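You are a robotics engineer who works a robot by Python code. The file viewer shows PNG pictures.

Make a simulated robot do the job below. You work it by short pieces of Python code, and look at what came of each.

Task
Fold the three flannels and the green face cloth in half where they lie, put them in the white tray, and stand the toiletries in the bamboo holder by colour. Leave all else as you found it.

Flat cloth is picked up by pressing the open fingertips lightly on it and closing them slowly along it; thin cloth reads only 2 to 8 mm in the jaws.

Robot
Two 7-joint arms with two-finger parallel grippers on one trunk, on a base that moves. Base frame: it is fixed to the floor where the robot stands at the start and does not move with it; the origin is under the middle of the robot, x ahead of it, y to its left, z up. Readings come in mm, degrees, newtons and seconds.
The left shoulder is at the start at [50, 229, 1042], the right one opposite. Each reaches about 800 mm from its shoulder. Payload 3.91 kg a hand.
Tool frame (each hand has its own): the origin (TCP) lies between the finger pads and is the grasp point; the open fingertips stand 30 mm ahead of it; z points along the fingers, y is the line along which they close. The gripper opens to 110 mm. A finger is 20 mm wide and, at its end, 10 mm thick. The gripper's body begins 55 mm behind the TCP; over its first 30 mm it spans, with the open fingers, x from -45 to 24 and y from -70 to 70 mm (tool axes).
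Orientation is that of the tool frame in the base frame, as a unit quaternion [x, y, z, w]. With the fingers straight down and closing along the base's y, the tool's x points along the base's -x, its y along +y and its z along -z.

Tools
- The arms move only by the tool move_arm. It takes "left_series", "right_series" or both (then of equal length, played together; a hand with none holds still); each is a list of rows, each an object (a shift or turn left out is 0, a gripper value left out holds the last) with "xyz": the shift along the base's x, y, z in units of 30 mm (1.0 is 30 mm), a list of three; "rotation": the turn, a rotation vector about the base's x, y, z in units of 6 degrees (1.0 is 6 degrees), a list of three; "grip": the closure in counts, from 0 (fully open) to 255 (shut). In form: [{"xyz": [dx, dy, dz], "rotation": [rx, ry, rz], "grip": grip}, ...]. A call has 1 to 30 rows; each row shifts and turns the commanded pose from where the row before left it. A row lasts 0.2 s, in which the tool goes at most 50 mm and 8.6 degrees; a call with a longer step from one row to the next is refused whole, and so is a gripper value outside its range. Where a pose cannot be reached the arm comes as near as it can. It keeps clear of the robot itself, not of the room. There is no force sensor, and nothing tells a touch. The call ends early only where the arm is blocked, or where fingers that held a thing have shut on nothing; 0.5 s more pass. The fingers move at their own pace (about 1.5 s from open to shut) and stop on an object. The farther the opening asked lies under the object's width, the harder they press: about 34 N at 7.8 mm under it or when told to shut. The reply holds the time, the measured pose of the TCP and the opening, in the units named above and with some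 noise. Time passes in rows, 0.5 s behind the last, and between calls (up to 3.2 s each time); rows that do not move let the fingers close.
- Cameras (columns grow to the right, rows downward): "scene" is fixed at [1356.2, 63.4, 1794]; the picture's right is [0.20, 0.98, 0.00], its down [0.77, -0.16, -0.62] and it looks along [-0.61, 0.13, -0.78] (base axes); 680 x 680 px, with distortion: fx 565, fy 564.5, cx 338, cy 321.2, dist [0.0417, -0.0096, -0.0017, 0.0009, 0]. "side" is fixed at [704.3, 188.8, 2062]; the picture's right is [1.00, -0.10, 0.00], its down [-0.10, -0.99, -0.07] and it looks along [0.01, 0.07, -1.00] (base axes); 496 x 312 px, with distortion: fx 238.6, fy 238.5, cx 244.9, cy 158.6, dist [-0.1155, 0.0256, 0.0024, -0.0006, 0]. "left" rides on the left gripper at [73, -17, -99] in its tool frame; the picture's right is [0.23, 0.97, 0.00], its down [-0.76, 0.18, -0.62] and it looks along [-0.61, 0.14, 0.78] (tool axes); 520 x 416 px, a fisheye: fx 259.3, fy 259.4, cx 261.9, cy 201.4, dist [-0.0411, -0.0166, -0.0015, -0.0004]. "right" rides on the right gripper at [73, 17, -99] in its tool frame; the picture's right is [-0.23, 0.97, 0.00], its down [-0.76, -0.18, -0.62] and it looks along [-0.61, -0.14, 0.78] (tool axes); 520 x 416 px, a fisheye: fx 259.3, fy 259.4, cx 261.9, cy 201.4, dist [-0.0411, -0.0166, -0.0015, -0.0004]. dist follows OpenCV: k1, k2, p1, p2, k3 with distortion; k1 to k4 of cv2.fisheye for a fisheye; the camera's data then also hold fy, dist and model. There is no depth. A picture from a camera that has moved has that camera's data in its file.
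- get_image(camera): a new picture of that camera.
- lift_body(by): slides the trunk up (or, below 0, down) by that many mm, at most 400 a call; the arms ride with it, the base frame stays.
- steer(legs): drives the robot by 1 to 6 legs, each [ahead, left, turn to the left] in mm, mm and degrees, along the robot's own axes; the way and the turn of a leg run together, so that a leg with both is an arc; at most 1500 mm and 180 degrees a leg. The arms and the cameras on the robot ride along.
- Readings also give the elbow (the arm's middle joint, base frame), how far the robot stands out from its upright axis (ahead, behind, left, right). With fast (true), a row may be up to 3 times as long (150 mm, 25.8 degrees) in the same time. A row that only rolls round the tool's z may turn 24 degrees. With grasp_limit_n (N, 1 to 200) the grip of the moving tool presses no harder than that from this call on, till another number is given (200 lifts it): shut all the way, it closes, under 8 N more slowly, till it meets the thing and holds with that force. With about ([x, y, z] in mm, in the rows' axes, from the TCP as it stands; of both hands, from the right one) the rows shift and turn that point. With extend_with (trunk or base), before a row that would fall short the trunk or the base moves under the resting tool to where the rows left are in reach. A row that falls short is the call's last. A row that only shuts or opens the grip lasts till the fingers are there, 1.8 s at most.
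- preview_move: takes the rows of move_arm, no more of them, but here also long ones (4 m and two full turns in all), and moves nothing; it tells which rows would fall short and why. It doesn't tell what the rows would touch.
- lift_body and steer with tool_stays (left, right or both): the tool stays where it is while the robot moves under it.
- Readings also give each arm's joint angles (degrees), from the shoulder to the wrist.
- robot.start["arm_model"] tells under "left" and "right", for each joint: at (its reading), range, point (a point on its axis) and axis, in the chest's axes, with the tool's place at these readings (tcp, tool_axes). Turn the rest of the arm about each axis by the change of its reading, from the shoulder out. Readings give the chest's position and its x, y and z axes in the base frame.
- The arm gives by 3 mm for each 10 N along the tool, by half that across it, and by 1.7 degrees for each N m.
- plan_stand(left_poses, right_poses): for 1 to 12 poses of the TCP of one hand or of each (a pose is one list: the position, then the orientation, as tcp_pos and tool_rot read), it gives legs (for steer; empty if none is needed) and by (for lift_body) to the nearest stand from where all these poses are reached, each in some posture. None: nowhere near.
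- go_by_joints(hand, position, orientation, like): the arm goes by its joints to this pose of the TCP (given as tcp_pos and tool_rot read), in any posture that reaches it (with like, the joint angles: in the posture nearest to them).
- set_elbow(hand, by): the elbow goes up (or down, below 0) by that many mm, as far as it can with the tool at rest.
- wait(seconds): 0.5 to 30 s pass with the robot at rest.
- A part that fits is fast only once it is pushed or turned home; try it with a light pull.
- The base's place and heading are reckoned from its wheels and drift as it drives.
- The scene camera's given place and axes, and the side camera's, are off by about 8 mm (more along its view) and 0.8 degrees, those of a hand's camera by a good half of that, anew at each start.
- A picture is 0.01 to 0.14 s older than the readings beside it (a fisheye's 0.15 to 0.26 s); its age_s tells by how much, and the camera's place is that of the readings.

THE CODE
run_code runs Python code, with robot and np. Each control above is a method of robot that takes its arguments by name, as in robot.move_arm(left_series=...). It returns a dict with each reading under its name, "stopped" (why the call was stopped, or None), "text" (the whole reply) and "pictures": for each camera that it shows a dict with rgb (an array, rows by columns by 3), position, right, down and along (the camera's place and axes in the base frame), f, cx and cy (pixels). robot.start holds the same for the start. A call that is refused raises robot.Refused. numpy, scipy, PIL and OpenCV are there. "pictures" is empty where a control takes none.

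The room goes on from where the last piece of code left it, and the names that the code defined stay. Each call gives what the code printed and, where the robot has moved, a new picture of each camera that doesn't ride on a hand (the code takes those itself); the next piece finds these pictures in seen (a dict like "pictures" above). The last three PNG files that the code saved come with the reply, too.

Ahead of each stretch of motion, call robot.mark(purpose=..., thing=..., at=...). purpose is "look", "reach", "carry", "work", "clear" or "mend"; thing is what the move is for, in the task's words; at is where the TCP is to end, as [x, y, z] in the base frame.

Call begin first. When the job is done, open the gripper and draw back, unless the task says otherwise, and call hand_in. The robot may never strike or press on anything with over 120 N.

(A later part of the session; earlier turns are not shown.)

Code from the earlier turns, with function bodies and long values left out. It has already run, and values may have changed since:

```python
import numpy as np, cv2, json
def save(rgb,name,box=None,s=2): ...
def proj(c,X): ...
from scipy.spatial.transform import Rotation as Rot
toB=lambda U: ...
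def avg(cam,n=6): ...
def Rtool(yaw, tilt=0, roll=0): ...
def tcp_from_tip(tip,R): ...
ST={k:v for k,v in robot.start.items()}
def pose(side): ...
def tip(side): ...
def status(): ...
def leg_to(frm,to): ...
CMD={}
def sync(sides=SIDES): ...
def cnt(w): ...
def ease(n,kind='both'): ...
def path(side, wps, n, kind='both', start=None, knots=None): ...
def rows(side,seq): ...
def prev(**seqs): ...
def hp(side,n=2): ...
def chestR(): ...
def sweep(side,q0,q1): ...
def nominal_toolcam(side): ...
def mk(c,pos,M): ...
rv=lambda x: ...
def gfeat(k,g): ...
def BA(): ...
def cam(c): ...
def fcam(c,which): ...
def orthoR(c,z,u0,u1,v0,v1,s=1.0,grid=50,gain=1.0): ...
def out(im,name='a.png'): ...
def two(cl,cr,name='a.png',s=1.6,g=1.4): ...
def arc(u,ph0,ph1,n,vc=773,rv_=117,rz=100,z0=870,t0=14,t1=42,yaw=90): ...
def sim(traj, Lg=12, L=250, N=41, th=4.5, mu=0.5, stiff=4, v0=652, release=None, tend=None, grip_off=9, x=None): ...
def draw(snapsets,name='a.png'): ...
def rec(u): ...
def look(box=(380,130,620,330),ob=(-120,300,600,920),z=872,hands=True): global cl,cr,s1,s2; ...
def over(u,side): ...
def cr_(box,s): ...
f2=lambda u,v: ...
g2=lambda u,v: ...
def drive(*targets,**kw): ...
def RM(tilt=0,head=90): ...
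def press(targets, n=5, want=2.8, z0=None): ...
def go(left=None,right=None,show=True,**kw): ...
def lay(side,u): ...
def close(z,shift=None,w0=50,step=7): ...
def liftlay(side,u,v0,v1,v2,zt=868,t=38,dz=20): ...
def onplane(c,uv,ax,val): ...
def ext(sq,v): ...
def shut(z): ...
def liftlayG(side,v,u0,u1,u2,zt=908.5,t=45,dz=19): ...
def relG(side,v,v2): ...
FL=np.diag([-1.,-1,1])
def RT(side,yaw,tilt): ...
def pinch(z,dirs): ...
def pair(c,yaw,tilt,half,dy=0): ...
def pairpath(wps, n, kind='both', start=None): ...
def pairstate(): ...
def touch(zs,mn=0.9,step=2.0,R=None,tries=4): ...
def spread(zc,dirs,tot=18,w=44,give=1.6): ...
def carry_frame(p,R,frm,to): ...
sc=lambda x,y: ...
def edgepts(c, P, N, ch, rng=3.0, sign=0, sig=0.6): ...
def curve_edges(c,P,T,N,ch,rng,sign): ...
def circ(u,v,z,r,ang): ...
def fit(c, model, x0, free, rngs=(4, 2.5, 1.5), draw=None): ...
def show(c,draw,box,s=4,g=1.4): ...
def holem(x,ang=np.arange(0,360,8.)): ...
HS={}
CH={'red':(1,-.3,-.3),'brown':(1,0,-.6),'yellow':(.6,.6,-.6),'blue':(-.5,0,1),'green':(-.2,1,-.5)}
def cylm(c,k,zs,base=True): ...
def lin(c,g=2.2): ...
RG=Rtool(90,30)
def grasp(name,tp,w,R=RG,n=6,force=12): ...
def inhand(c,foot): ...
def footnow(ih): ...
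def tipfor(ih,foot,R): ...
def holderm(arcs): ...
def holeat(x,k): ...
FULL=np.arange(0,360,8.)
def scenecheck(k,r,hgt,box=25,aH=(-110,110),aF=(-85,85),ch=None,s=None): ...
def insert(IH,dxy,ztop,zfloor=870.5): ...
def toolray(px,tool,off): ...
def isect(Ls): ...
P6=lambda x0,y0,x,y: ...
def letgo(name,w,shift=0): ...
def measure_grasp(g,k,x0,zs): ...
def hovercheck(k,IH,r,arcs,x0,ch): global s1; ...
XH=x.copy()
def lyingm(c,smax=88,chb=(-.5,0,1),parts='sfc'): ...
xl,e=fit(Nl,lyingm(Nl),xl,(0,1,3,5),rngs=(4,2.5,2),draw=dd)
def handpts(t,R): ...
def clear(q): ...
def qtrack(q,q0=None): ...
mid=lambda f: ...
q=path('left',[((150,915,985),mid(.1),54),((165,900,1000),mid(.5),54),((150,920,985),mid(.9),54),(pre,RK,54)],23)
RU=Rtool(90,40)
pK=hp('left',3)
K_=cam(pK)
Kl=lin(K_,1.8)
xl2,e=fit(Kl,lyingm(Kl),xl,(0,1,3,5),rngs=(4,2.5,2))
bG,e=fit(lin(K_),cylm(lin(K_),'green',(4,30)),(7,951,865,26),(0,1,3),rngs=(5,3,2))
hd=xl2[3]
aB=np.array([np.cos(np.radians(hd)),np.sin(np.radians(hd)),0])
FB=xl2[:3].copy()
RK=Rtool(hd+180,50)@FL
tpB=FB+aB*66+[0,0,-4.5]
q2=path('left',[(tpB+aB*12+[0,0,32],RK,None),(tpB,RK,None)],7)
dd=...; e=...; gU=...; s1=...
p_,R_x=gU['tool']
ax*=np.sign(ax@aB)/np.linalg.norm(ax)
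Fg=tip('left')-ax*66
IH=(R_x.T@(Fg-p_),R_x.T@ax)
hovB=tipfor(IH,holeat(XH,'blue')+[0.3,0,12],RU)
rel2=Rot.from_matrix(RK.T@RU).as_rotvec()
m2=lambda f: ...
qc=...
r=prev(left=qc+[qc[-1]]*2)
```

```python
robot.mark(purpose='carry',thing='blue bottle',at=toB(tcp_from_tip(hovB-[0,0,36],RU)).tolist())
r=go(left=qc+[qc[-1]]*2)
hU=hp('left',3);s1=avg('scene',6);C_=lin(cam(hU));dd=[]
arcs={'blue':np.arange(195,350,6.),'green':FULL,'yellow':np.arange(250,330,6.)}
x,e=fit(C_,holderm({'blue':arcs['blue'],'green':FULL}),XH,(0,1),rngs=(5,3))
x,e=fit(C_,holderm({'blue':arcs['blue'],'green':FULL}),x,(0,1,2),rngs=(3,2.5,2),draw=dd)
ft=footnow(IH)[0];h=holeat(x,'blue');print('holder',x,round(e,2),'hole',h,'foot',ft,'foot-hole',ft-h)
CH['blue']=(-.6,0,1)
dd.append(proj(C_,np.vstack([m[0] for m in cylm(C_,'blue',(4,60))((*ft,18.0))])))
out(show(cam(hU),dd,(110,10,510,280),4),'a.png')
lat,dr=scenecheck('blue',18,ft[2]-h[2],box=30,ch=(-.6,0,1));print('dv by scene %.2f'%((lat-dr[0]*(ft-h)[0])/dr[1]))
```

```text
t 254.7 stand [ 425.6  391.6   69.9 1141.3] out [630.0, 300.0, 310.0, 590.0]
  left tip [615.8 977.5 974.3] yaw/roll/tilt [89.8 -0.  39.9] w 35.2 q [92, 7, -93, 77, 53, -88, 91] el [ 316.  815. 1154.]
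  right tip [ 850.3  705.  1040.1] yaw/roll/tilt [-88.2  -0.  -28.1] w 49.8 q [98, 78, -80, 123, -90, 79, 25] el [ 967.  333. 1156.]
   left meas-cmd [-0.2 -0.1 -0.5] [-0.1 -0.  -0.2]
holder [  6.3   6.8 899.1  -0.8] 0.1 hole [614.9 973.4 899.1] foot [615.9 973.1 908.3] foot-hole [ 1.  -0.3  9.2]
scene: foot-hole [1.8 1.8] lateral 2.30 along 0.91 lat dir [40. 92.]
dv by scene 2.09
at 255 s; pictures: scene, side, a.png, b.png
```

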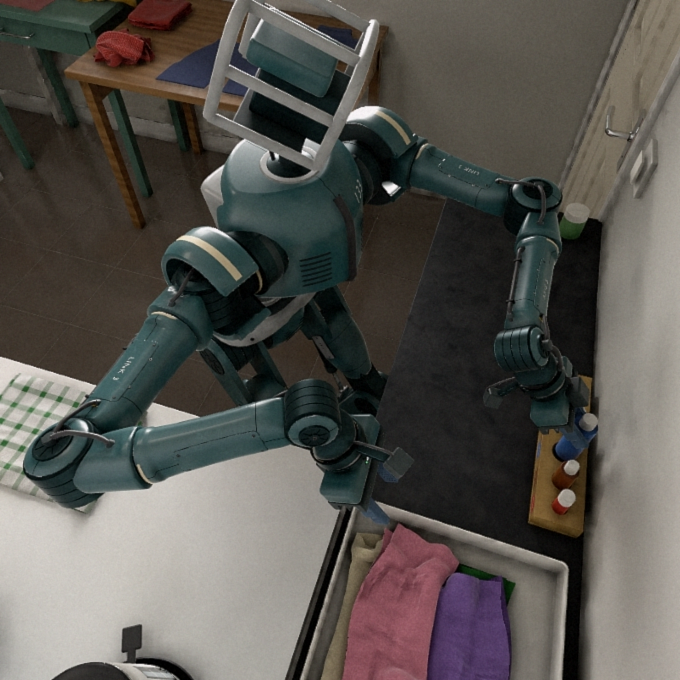

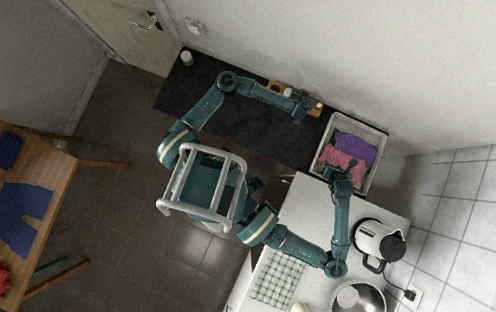

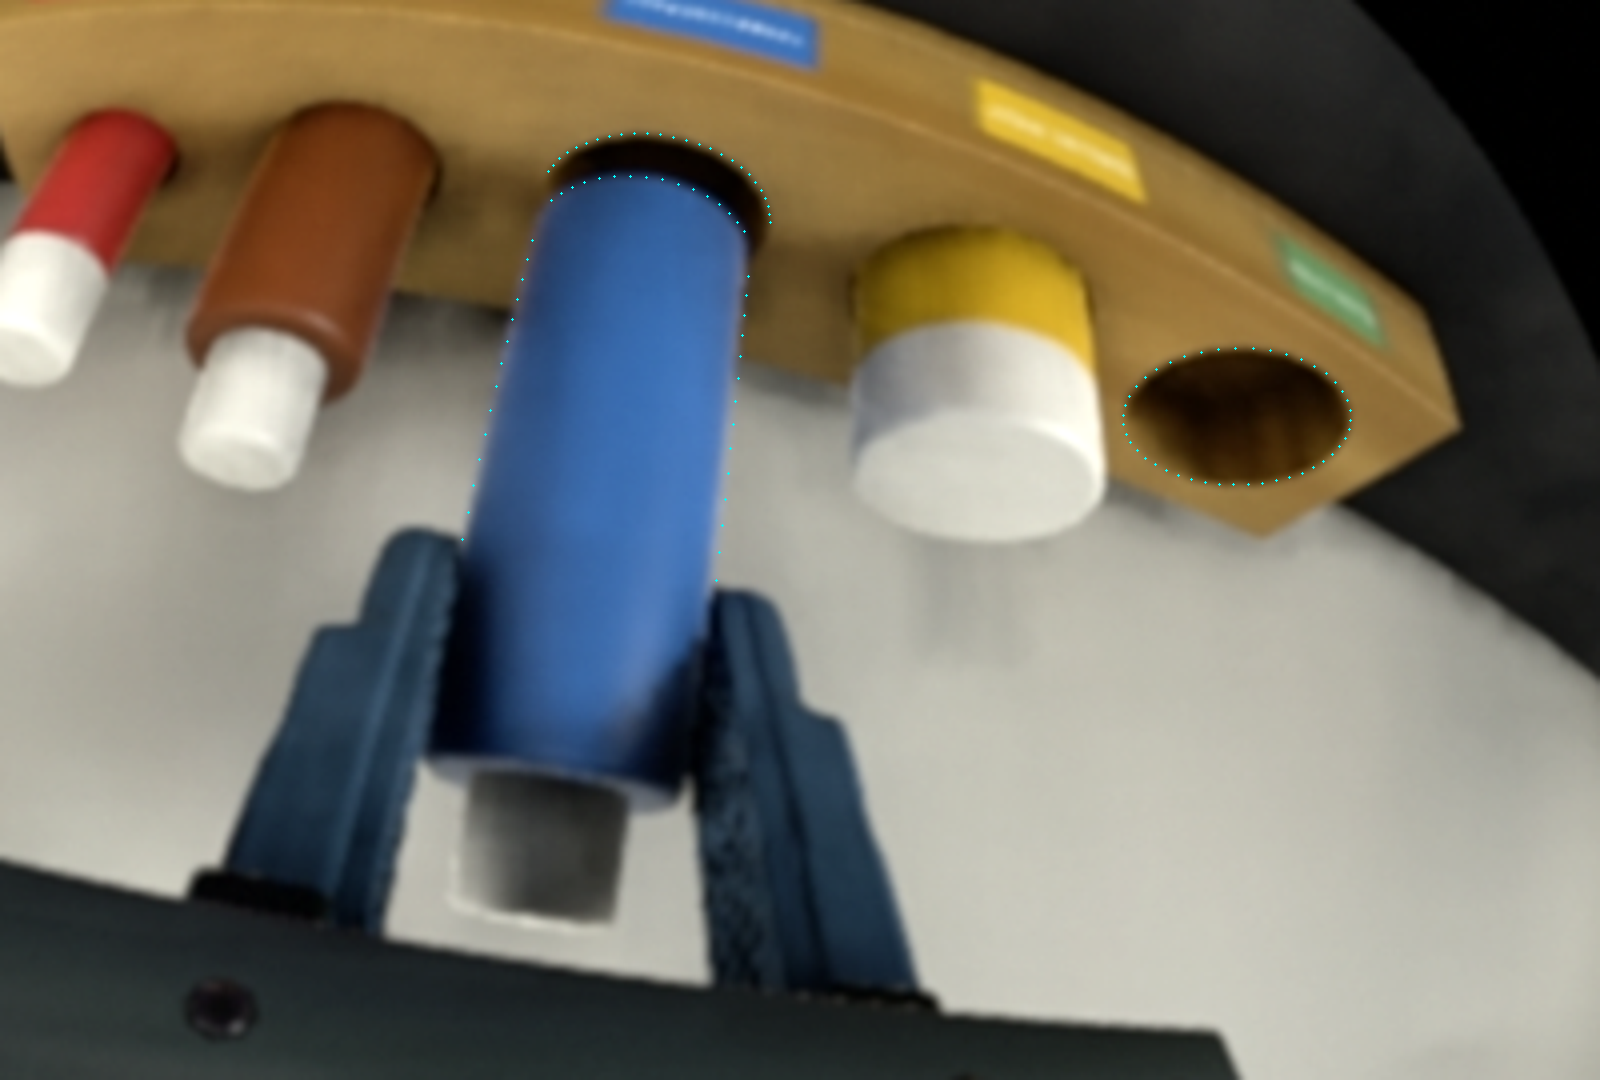

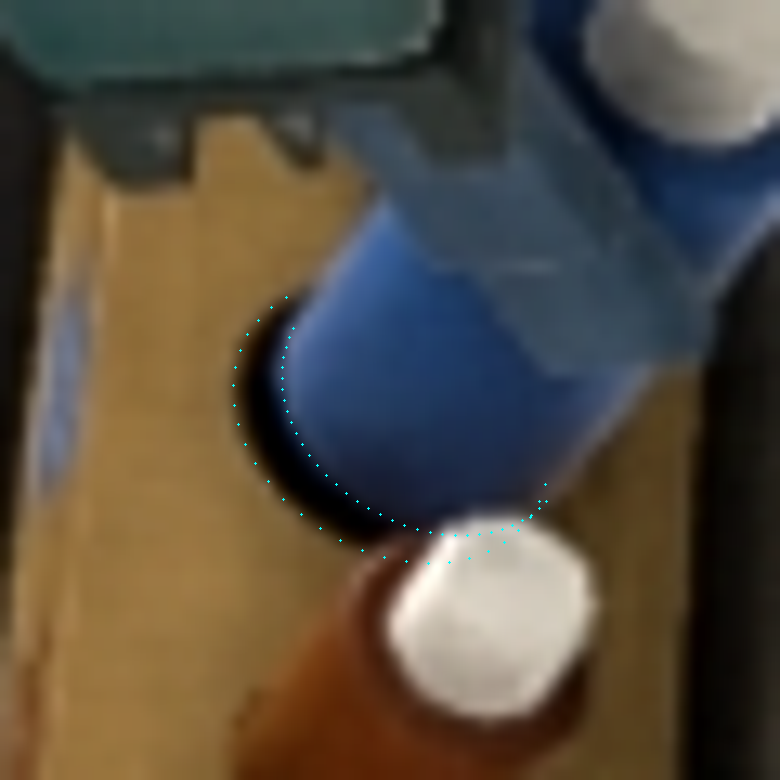

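```python
S_=lin(fcam(s1,'SC'),1.6);u,v=HS['blue'][:2]
az=np.degrees(np.arctan2(S_['position'][1]-v,S_['position'][0]-u));lt=np.array([-np.sin(np.radians(az)),np.cos(np.radians(az))])
def silm(y):
    L=[]
    for sg,(a,b) in ((-1,(6,28)),(1,(8,35))):
        P,T,N=circ(*(np.array([u,v])+lt*y[0]),905,y[1],np.full(14,az+sg*89));P[:,2]+=np.linspace(a,b,14);L.append((P,np.tile([0,0,1.],(14,1)),N,(-.6,0,1),-1))
    return L
ds=[];y,e=fit(S_,silm,(0,18),(0,1),rngs=(3,2,1.5),draw=ds);print('lateral %.2f r %.2f'%tuple(y),e,'dv %.2f'%((y[0]-lt[0]*1.0)/lt[1]))
cp,e=fit(S_,lambda y:[(*circ(*y,az+np.arange(90,271,10.)),(1,1,0),-1)],(u,v,905+110,11),(0,1,3),rngs=(4,3,2),draw=ds);print('cap',cp,'lateral %.2f'%((cp[:2]-[u,v])@lt))
out(show(fcam(s1,'SC'),ds,(540,405,610,475),12),'b.png')
```

```text
lateral 2.47 r 18.48 0.07796752500337613 dv 2.26
cap [ 608.1  970.1 1015.    10.8] lateral 2.97
at 255 s; pictures: b.png
```

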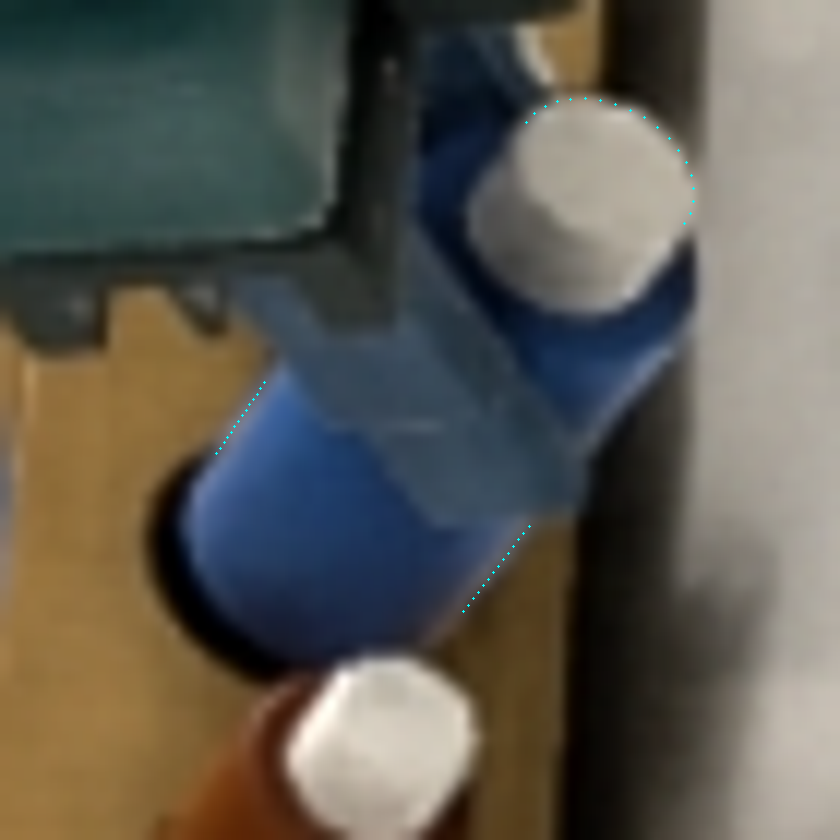

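```python
p_,R_x=pose('left');IH=(R_x.T@(footnow(IH)[0]+[0,2.3,-2.0]-p_),IH[1])
ok=insert(IH,(-1.0,-2.0),899.1,zfloor=874.5)
c=hp('left',3);s1=avg('scene',3)
save(np.clip(c['rgb'][:300]*1.4,0,255),'a.png',None,2.6)
save(np.clip(s1['rgb']*1.4,0,255),'b.png',(500,360,620,560),5)
```

```text
entered: meas-cmd [-0.3  0.4 -0.2] before [-0.2 -0.1 -0.5] w 35.2
down: meas-cmd [0.3 0.2 0.6] foot [615.5 973.9 875.3] w 35.2
at 257 s; pictures: scene, side, a.png, b.png
```

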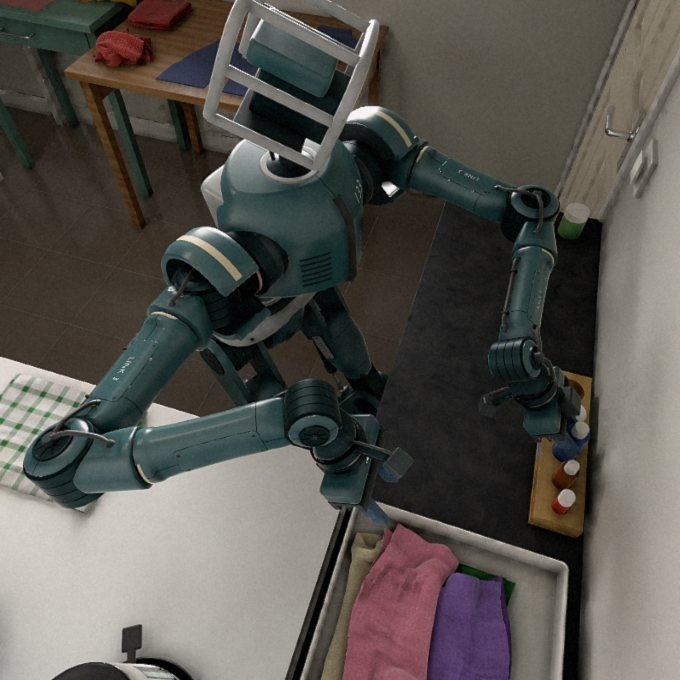

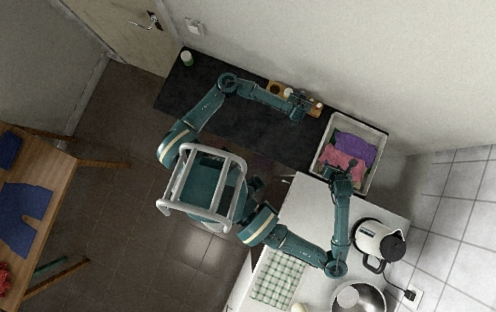

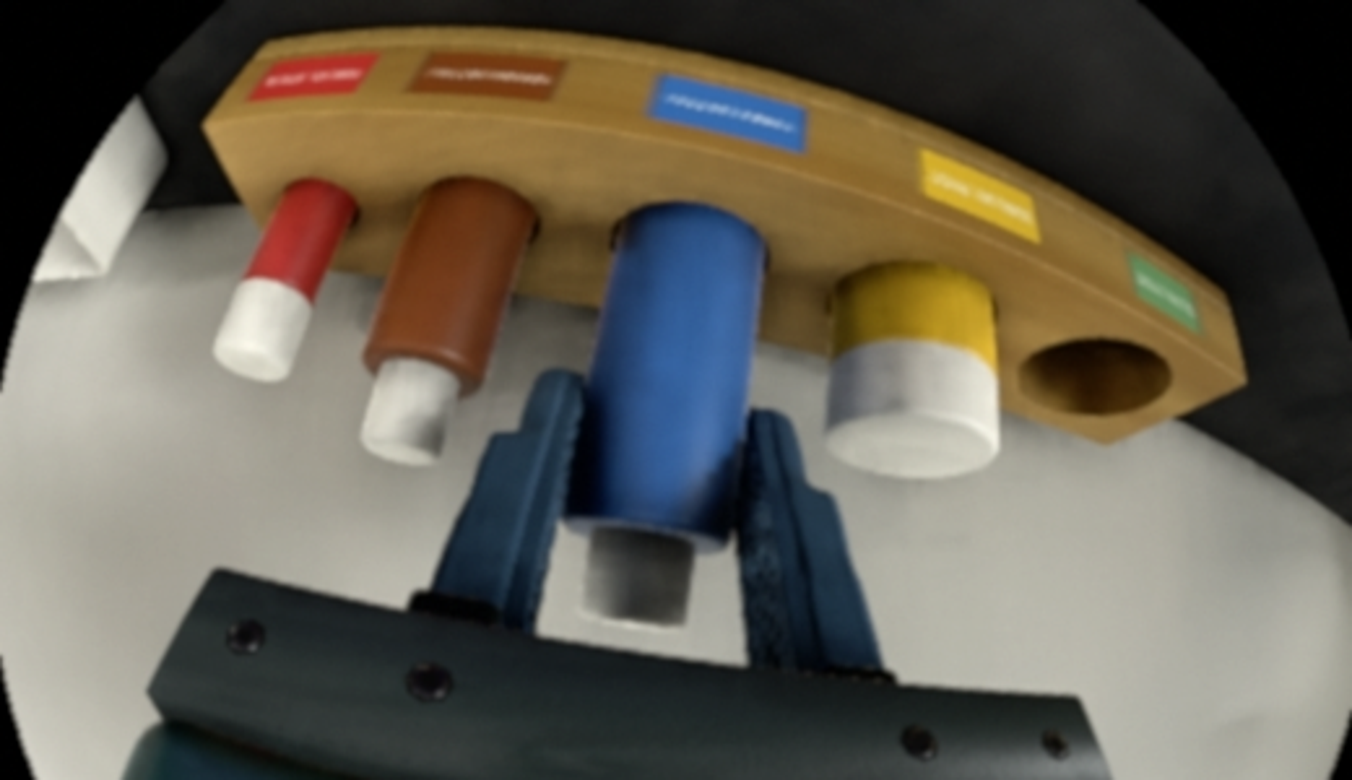

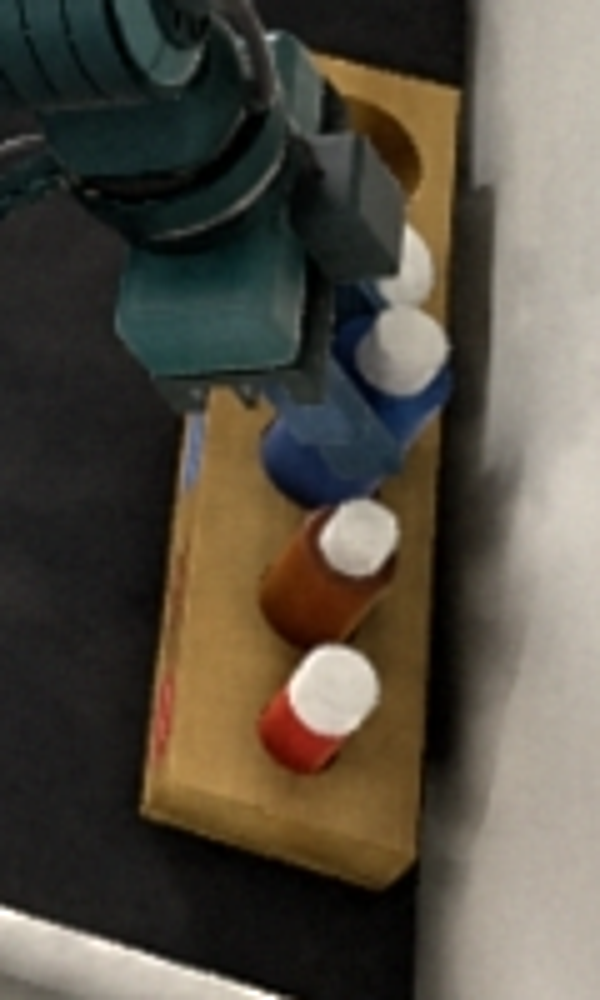

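```python
r=letgo('blue bottle',45);print(ST['left_gripper_width'],tip('left'))
RGg=Rtool(92,30)
tp=np.array([7,953,912.])
robot.mark(purpose='reach',thing='green jar',at=toB(tcp_from_tip(tp,RGg)).tolist())
pre=tp-RGg[:,2]*85
q=path('left',[((598,912,1005),Rtool(90,38),72),((480,900,1005),Rtool(90,35),72),((200,900,995),RG,72),(pre,RGg,72)],22)
q+=[q[-1]]
r=prev(left=q)
if 'every row' in r['text'] and ST['left_gripper_width']>41:
    r=go(left=q)
    pG=hp('left',3);s1=avg('scene',3);G_=lin(cam(pG));dd=[]
    bG,e=fit(G_,cylm(G_,'green',(4,30)),(7,949,865,26),(0,1,3),rngs=(7,4,2),draw=dd);print('green',bG,e)
    out(show(cam(pG),dd,(60,0,460,290),3,1.5),'a.png')
    save(np.clip(s1['rgb']*1.4,0,255),'b.png',(500,360,620,560),5)
```

```text
45.3 [614.6 938.1 987.5]
left_series 23 max step 34.7 1.2
every row is in reach
t 264.0 stand [ 425.2  391.9   69.9 1142.6] out [470.0, 300.0, 620.0, 590.0]
  left tip [  8.4 910.1 985.4] yaw/roll/tilt [91.8  0.1 29.8] w 72.3 q [94, 114, -86, 116, 79, -70, 26] el [ -83.  518. 1137.]
  right tip [ 850.3  704.9 1039.9] yaw/roll/tilt [-88.2  -0.  -28.1] w 49.8 q [98, 78, -80, 124, -90, 78, 25] el [ 967.  333. 1157.]
   left meas-cmd [-0.1 -0.4 -0.2] [-0.2  0.1 -0.2]
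green [  8.1 947.7 865.   25.5] 0.09114367518058018
at 264 s; pictures: scene, side, a.png, b.png
```

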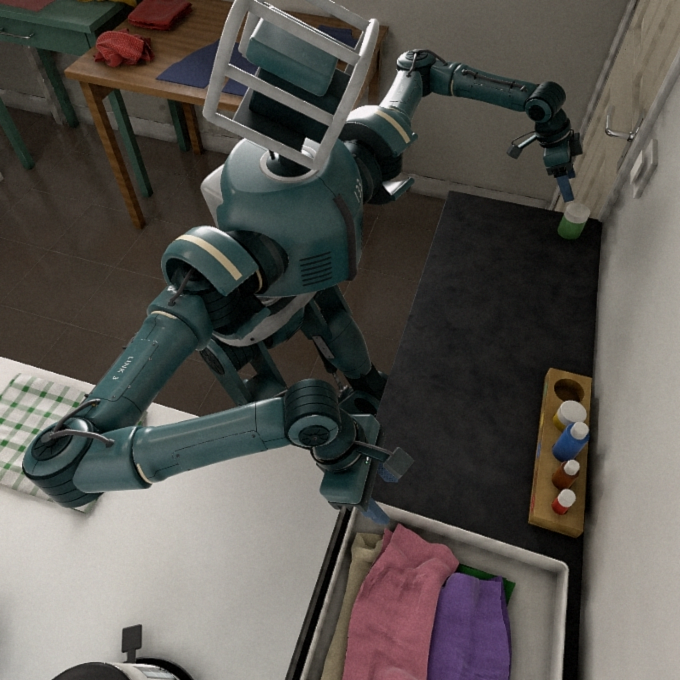

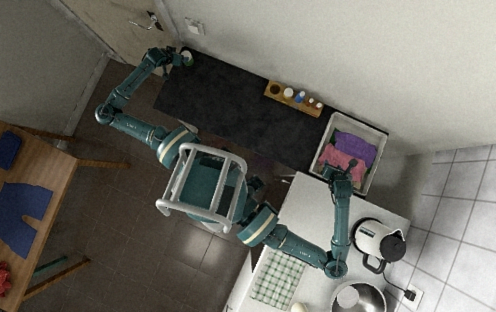

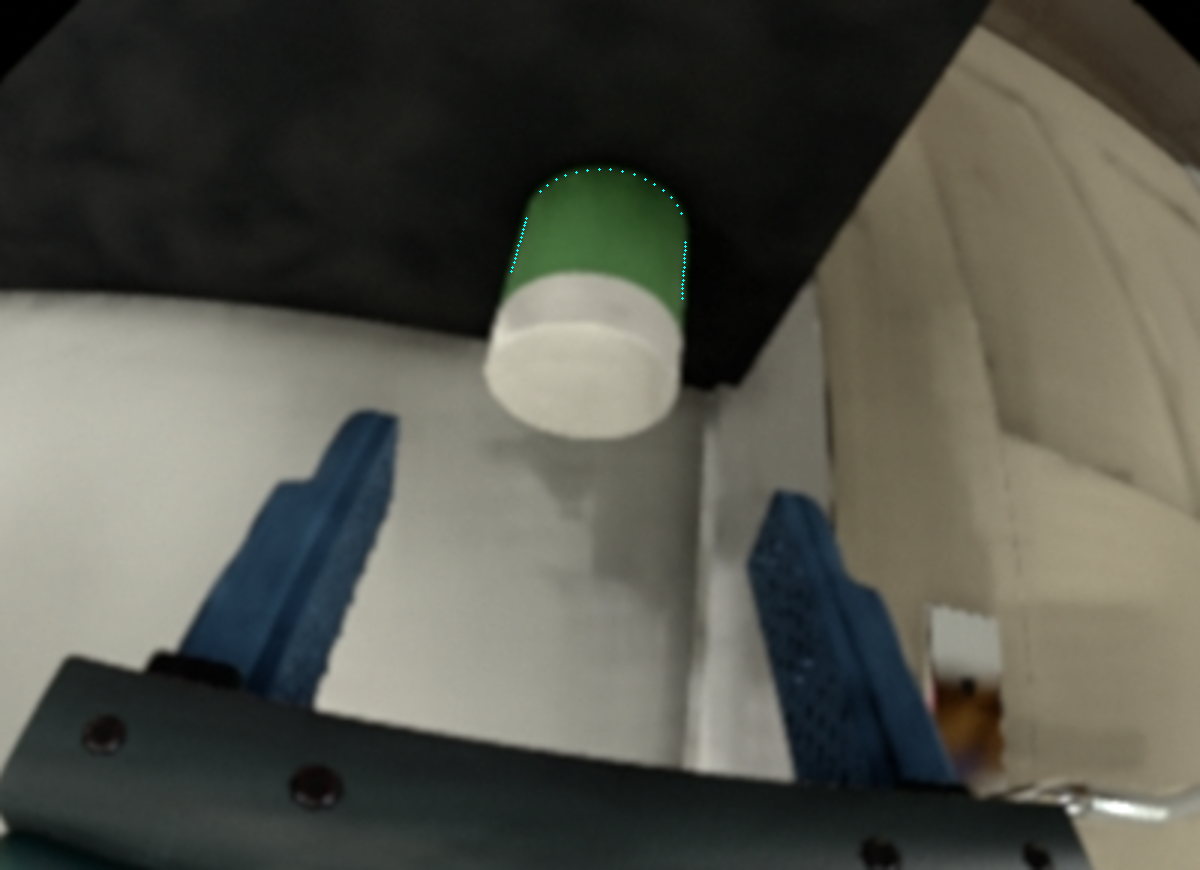

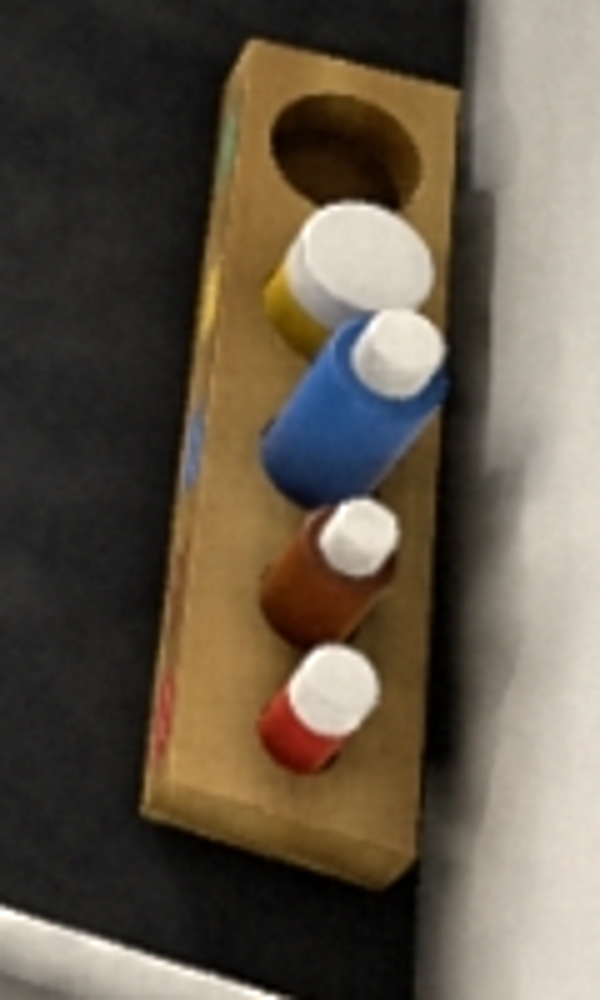

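```python
tp=np.array([7.9,953,911.])
q=path('left',[(tp,RGg,None)],7)
r=go(left=q+[q[-1]],show=False)
r=go(left=[(tp,RGg,0)],grasp_limit_n=14)
gG=hp('left',3);s1=avg('scene',3)
bG,IH=measure_grasp(gG,'green',(8,947.7,865,25.6),(4,28))
save(np.clip(gG['rgb'][:300]*1.4,0,255),'a.png',None,2.6)
```

```text
t 267.8 stand [ 425.3  391.8   69.9 1142.6] out [470.0, 300.0, 630.0, 590.0]
  left tip [  7.6 952.7 910.9] yaw/roll/tilt [91.9 -0.1 29.9] w 50.9 q [88, 106, -96, 107, 74, -55, 29] el [ -81.  560. 1143.]
  right tip [ 850.3  704.9 1039.9] yaw/roll/tilt [-88.2  -0.  -28.1] w 49.8 q [98, 78, -80, 124, -90, 78, 25] el [ 967.  333. 1157.]
   left meas-cmd [-0.3 -0.3 -0.1] [-0.1 -0.1 -0.1]
green foot [  7.9 948.3 865.   25.5] r 25.55 0.1 tip [  7.6 952.7 910.9]
at 268 s; pictures: scene, side, a.png
```

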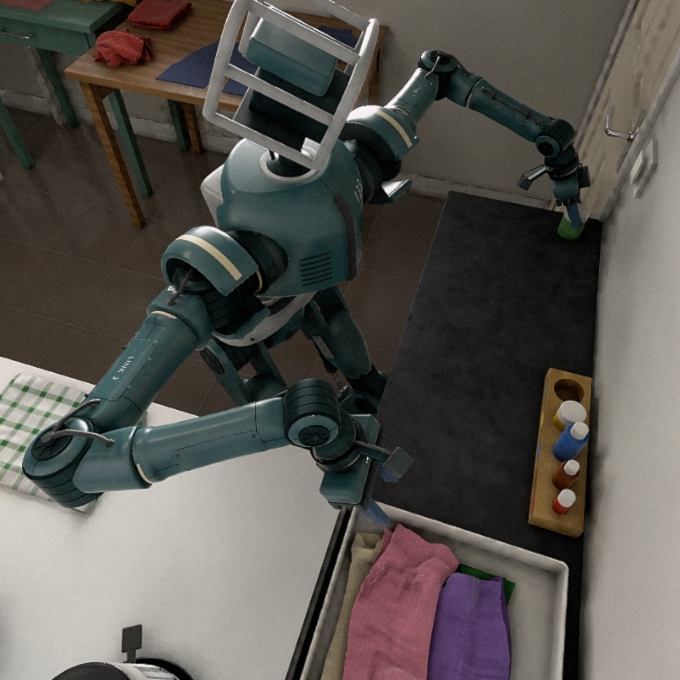

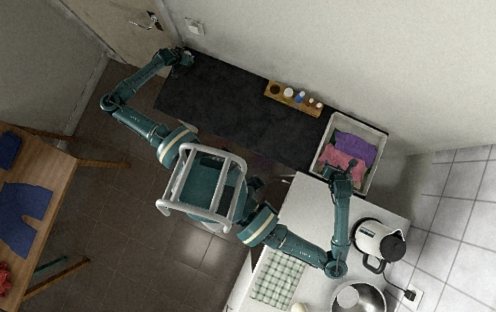

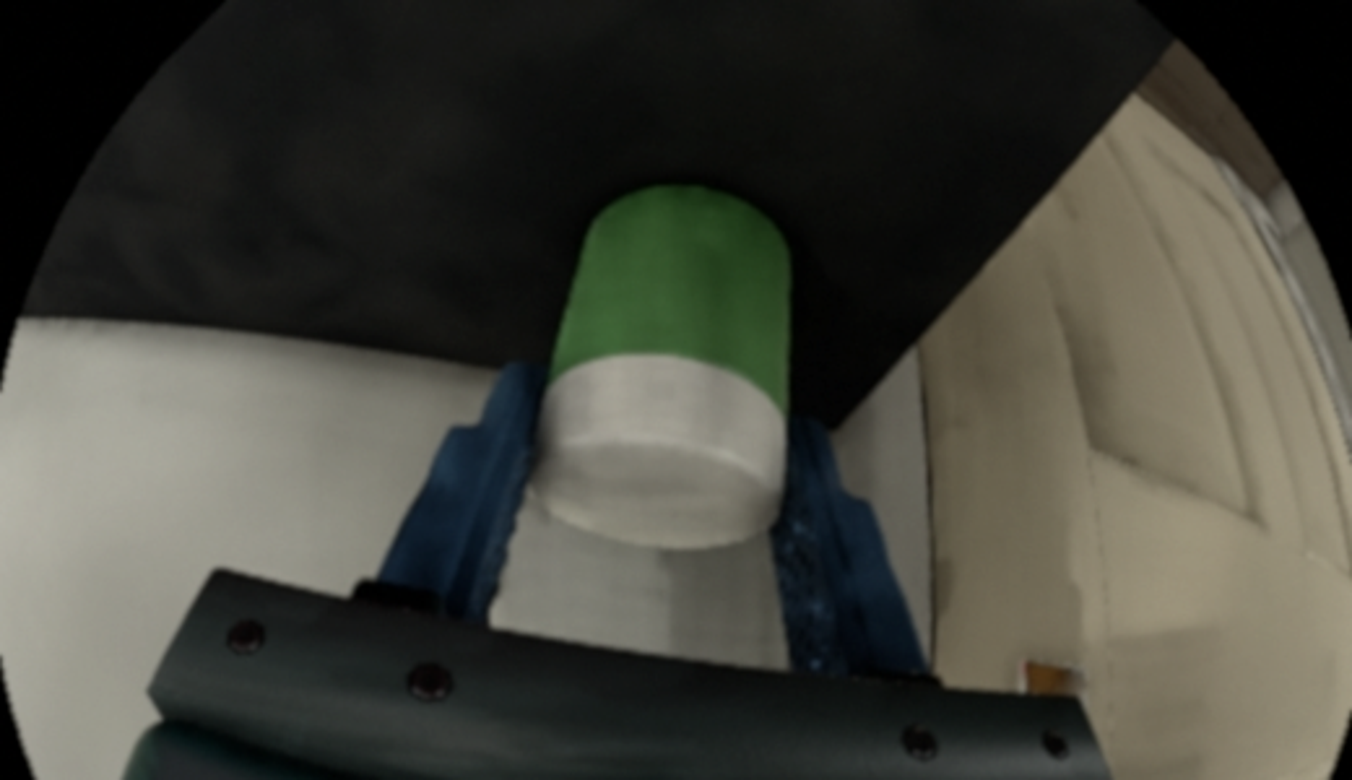

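```python
hov=tipfor(IH,holeat(XH,'green')+[-.6,.2,8],RG);print(hov)
robot.mark(purpose='carry',thing='green jar',at=toB(tcp_from_tip(hov-[0,0,32],RG)).tolist())
q=path('left',[((14,950,940),RGg,None),((90,945,972),RGg,None),((330,962,978),RG,None),(hov+[-30,-2,20],RG,None),(hov+[-4,0,8],RG,None),(hov,RG,None)],19)
q+=[q[-1]]*2
r=prev(left=q)
if 'every row' in r['text']:
    r=go(left=q)
    hG=hp('left',3);s1=avg('scene',6);C_=lin(cam(hG));dd=[]
    arcs={'green':np.arange(190,352,5.)}
    x,e=fit(C_,holderm(arcs),XH,(0,1),rngs=(5,3,2),draw=dd)
    ft=footnow(IH)[0];h=holeat(x,'green');print('holder',x,round(e,2),'hole',h,'foot',ft,'foot-hole',ft-h)
    dd.append(proj(C_,np.vstack([m[0] for m in cylm(C_,'green',(4,35))((*ft,25.55))])))
    out(show(cam(hG),dd,(60,10,460,260),4),'a.png')
    lat,dr=scenecheck('green',25.55,ft[2]-h[2],box=33,aF=(-85,10),ch=(-1,1,0));print('dv by scene %.2f'%((lat-dr[0]*(ft-h)[0])/dr[1]))
```

```text
[486.2 978.2 950.7]
left_series 21 max step 34.7 0.3
every row is in reach
t 272.1 stand [ 425.3  392.    69.9 1142.7] out [590.0, 300.0, 430.0, 590.0]
  left tip [486.1 978.8 949.2] yaw/roll/tilt [90.  -0.2 30.2] w 50.9 q [90, 31, -91, 97, 60, -87, 87] el [ 188.  826. 1143.]
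  right tip [ 850.3  705.1 1039.9] yaw/roll/tilt [-88.2  -0.  -28.1] w 49.8 q [98, 78, -80, 124, -90, 78, 25] el [ 967.  333. 1158.]
   left meas-cmd [-0.1  0.7 -1.5] [ 0.2 -0.2 -0. ]
holder [  6.9   7.5 896.8  -0.8] 0.1 hole [486.5 974.4 896.8] foot [486.3 974.6 903.2] foot-hole [-0.2  0.2  6.4]
scene: foot-hole [ 5.5 -3. ] lateral -0.99 along 6.19 lat dir [33. 94.]
dv by scene -0.97
at 272 s; pictures: scene, side, a.png, b.png
```

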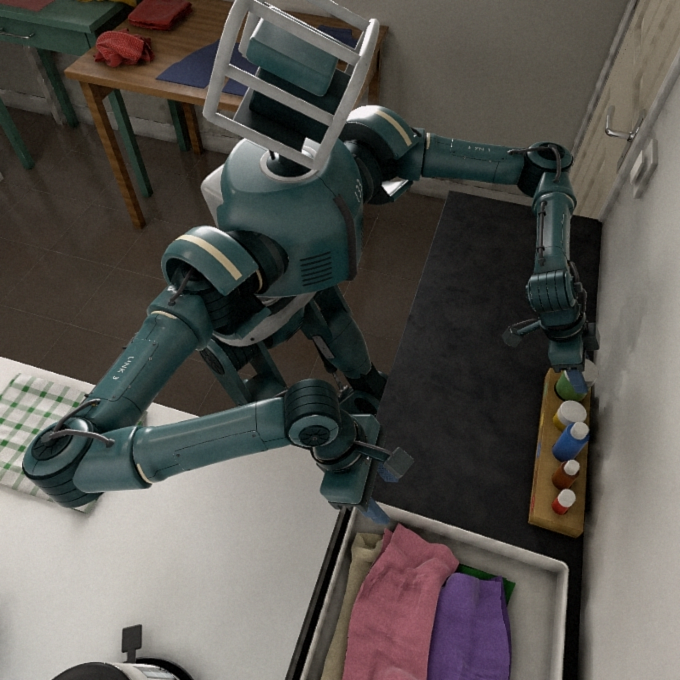

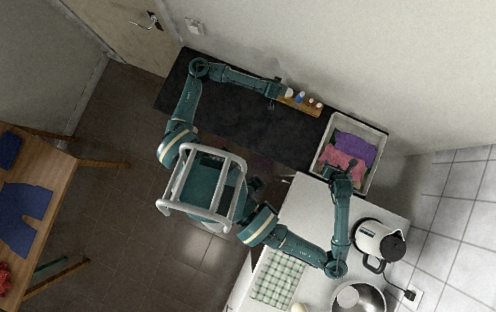

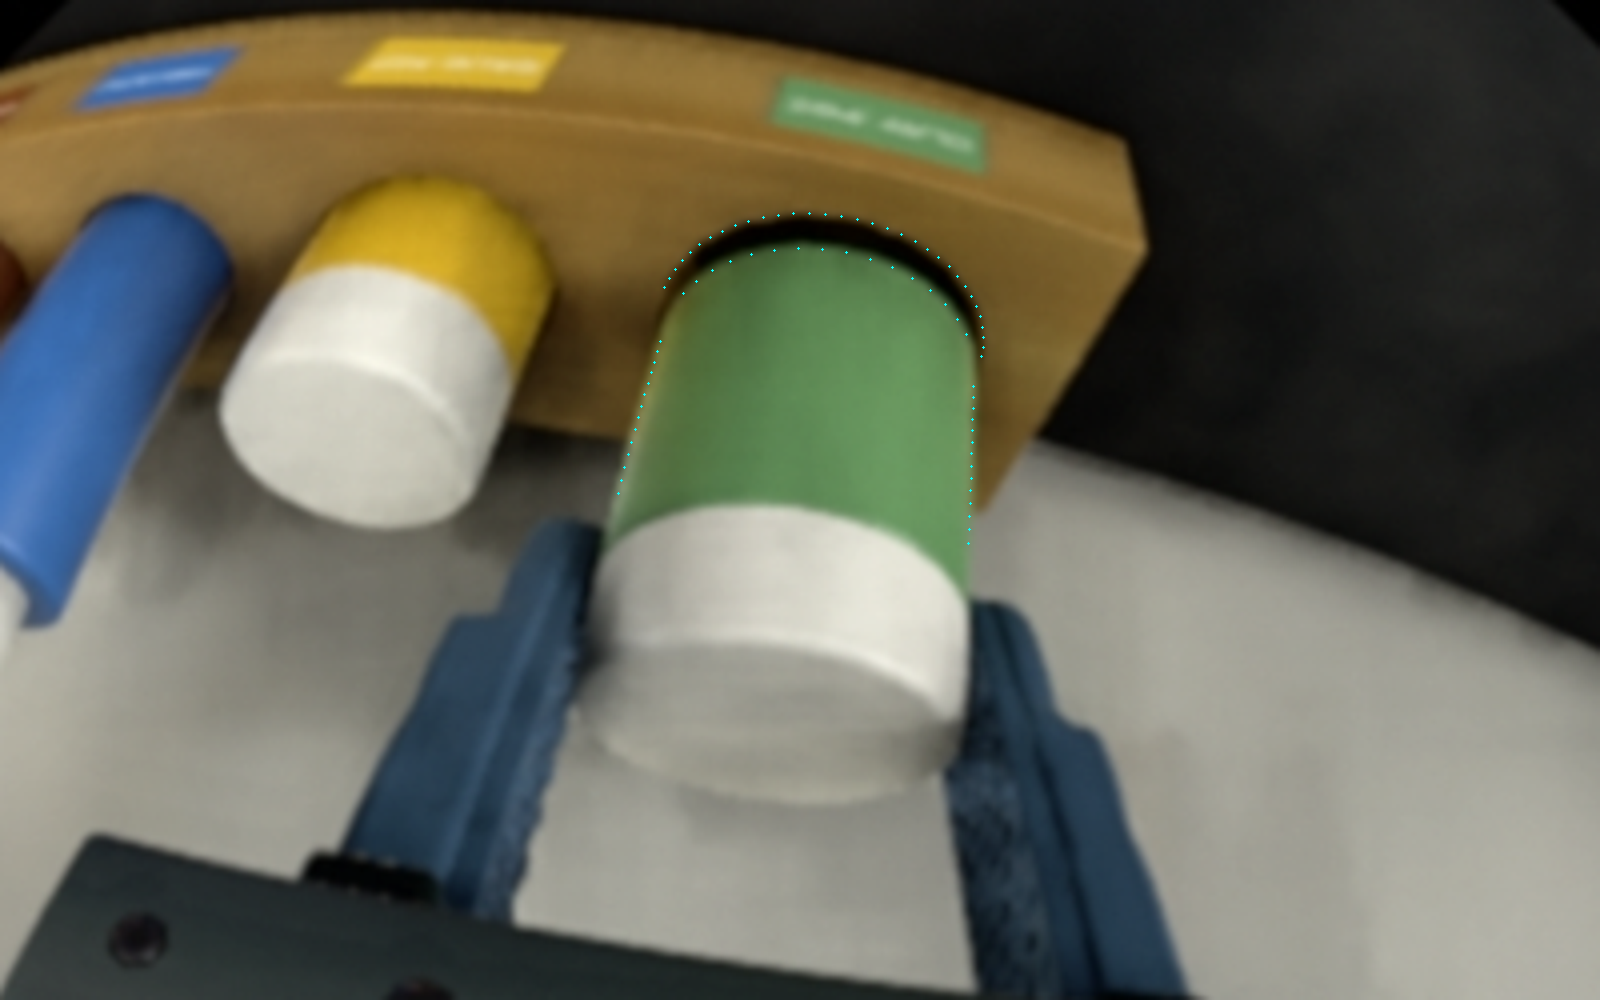

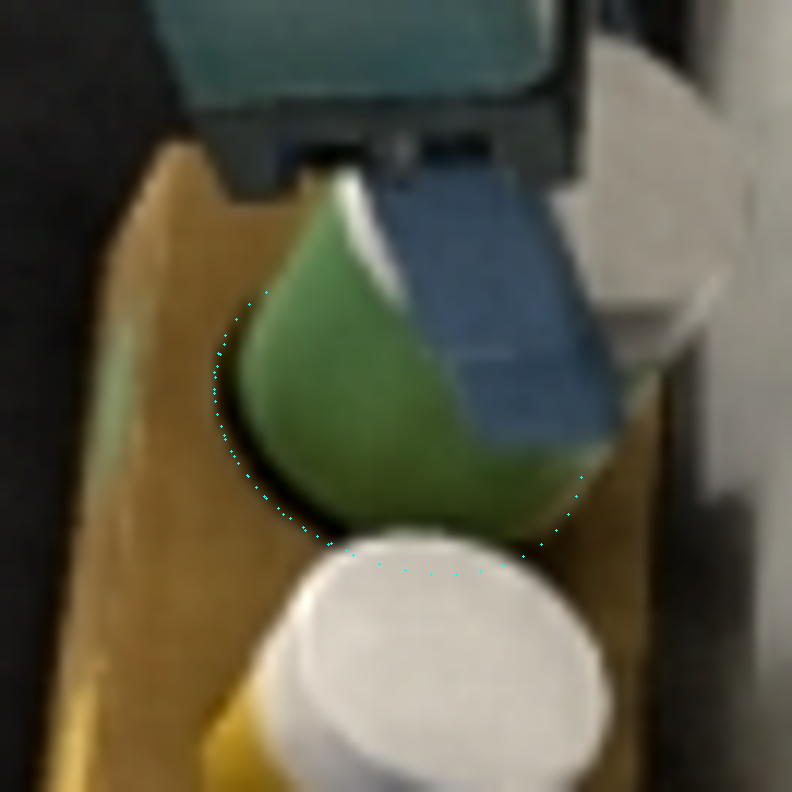

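```python
S_=lin(fcam(s1,'SC'),1.6);u,v=HS['green'][:2]
az=np.degrees(np.arctan2(S_['position'][1]-v,S_['position'][0]-u))
f_,e=fit(S_,lambda y:[(*circ(*y,az+np.arange(-80,-15,4.)),(-.5,1,0),-1)],(u-.2,v,896+6.4,25.55),(1,),rngs=(1.5,1.2));dvs=f_[1]-v;print('dv by scene',round(dvs,2))
dv=np.clip((dvs+0.2)/2,-.8,.8)
ok=insert(IH,(0.2,-dv),896.8,zfloor=873.0)
c=hp('left',3);s1=avg('scene',3)
save(np.clip(c['rgb'][:300]*1.4,0,255),'a.png',None,2.6)
```

```text
dv by scene 0.32
entered: meas-cmd [ 0.1  0.9 -0.9] before [-0.1  0.7 -1.5] w 50.9
down: meas-cmd [0.5 0.7 1.1] foot [487.1 974.4 875. ] w 50.9
at 274 s; pictures: scene, side, a.png
```

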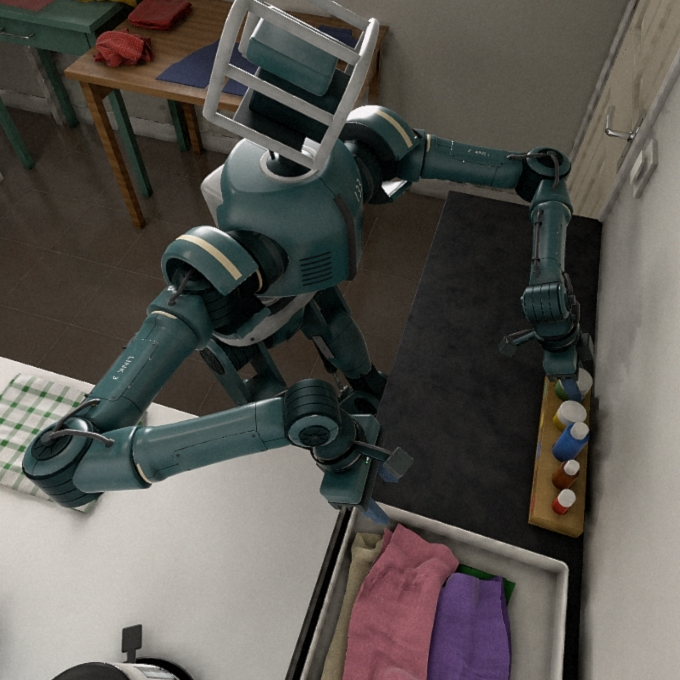

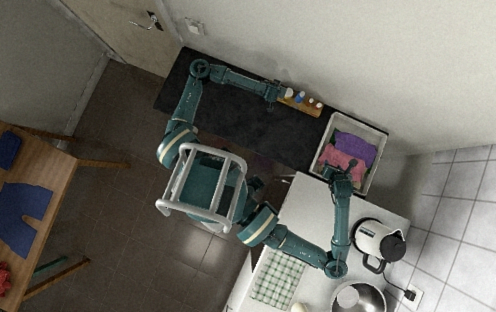

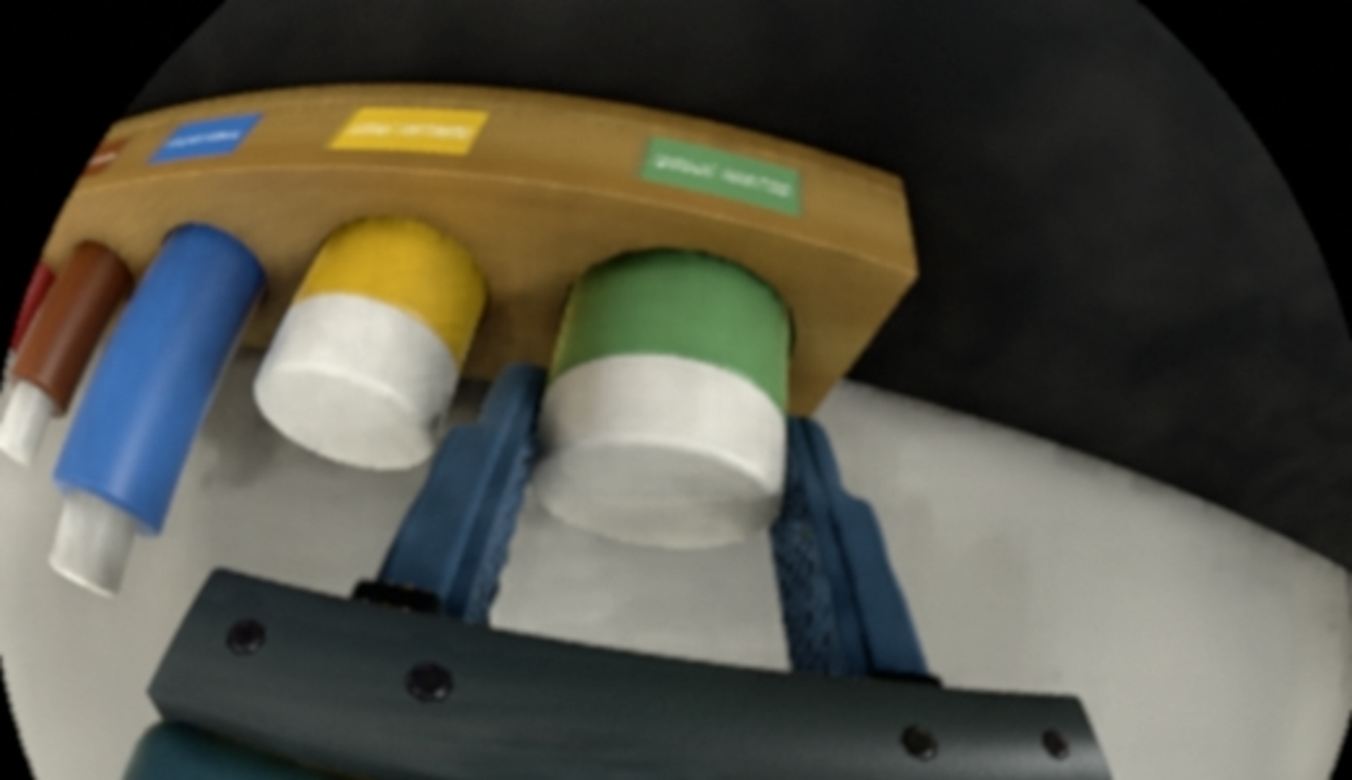

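```python
r=letgo('green jar',59,shift=1.0);print(ST['left_gripper_width'],tip('left'))
robot.mark(purpose='clear',thing='bamboo holder',at=toB(tcp_from_tip(np.array([490,825,1040.]),RG)).tolist())
sq={'left':path('left',[((486,915,1000),RG,110),((490,825,1040),RG,110)],8),'right':path('right',[((790,620,1065),CMD['right'][1],110)],8)}
for s in sq: sq[s]+=[sq[s][-1]]
r=prev(**sq)
if 'every row' in r['text'] and ST['left_gripper_width']>55:
    r=go(**sq)
    s1=avg('scene',4);s2=avg('side',4);cl,cr=hp('left',3),hp('right',3)
    save(np.clip(s1['rgb']*1.3,0,255),'a.png',(290,340,630,680),3)
    out(orthoR(fcam(s2,'SD'),885,400,1160,620,1030,2,50,1.3),'b.png')
    save(np.clip(np.hstack([cl['rgb'][:300],cr['rgb'][:300]])*1.4,0,255),'c.png',None,1.6)
```

```text
58.9 [485.5 949.3 970.3]
left_series 9 max step 23.3 0.0
right_series 9 max step 17.3 0.0
every row is in reach
t 278.1 stand [ 425.6  391.7   69.9 1142.8] out [460.0, 300.0, 410.0, 600.0]
  left tip [ 489.2  825.3 1039.6] yaw/roll/tilt [89.8 -0.2 30.3] w 109.3 q [107, 27, -89, 120, 79, -101, 110] el [ 206.  816. 1226.]
  right tip [ 789.7  620.1 1065.4] yaw/roll/tilt [-88.2  -0.1 -28.3] w 110.0 q [104, 87, -73, 142, -81, 85, 36] el [ 959.  287. 1158.]
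   left meas-cmd [-0.8  0.3 -0.4] [ 0.3 -0.2 -0.2]
   right meas-cmd [-0.3  0.1  0.4] [0.2 0.  0. ]
at 278 s; pictures: scene, side, a.png, b.png, c.png
```

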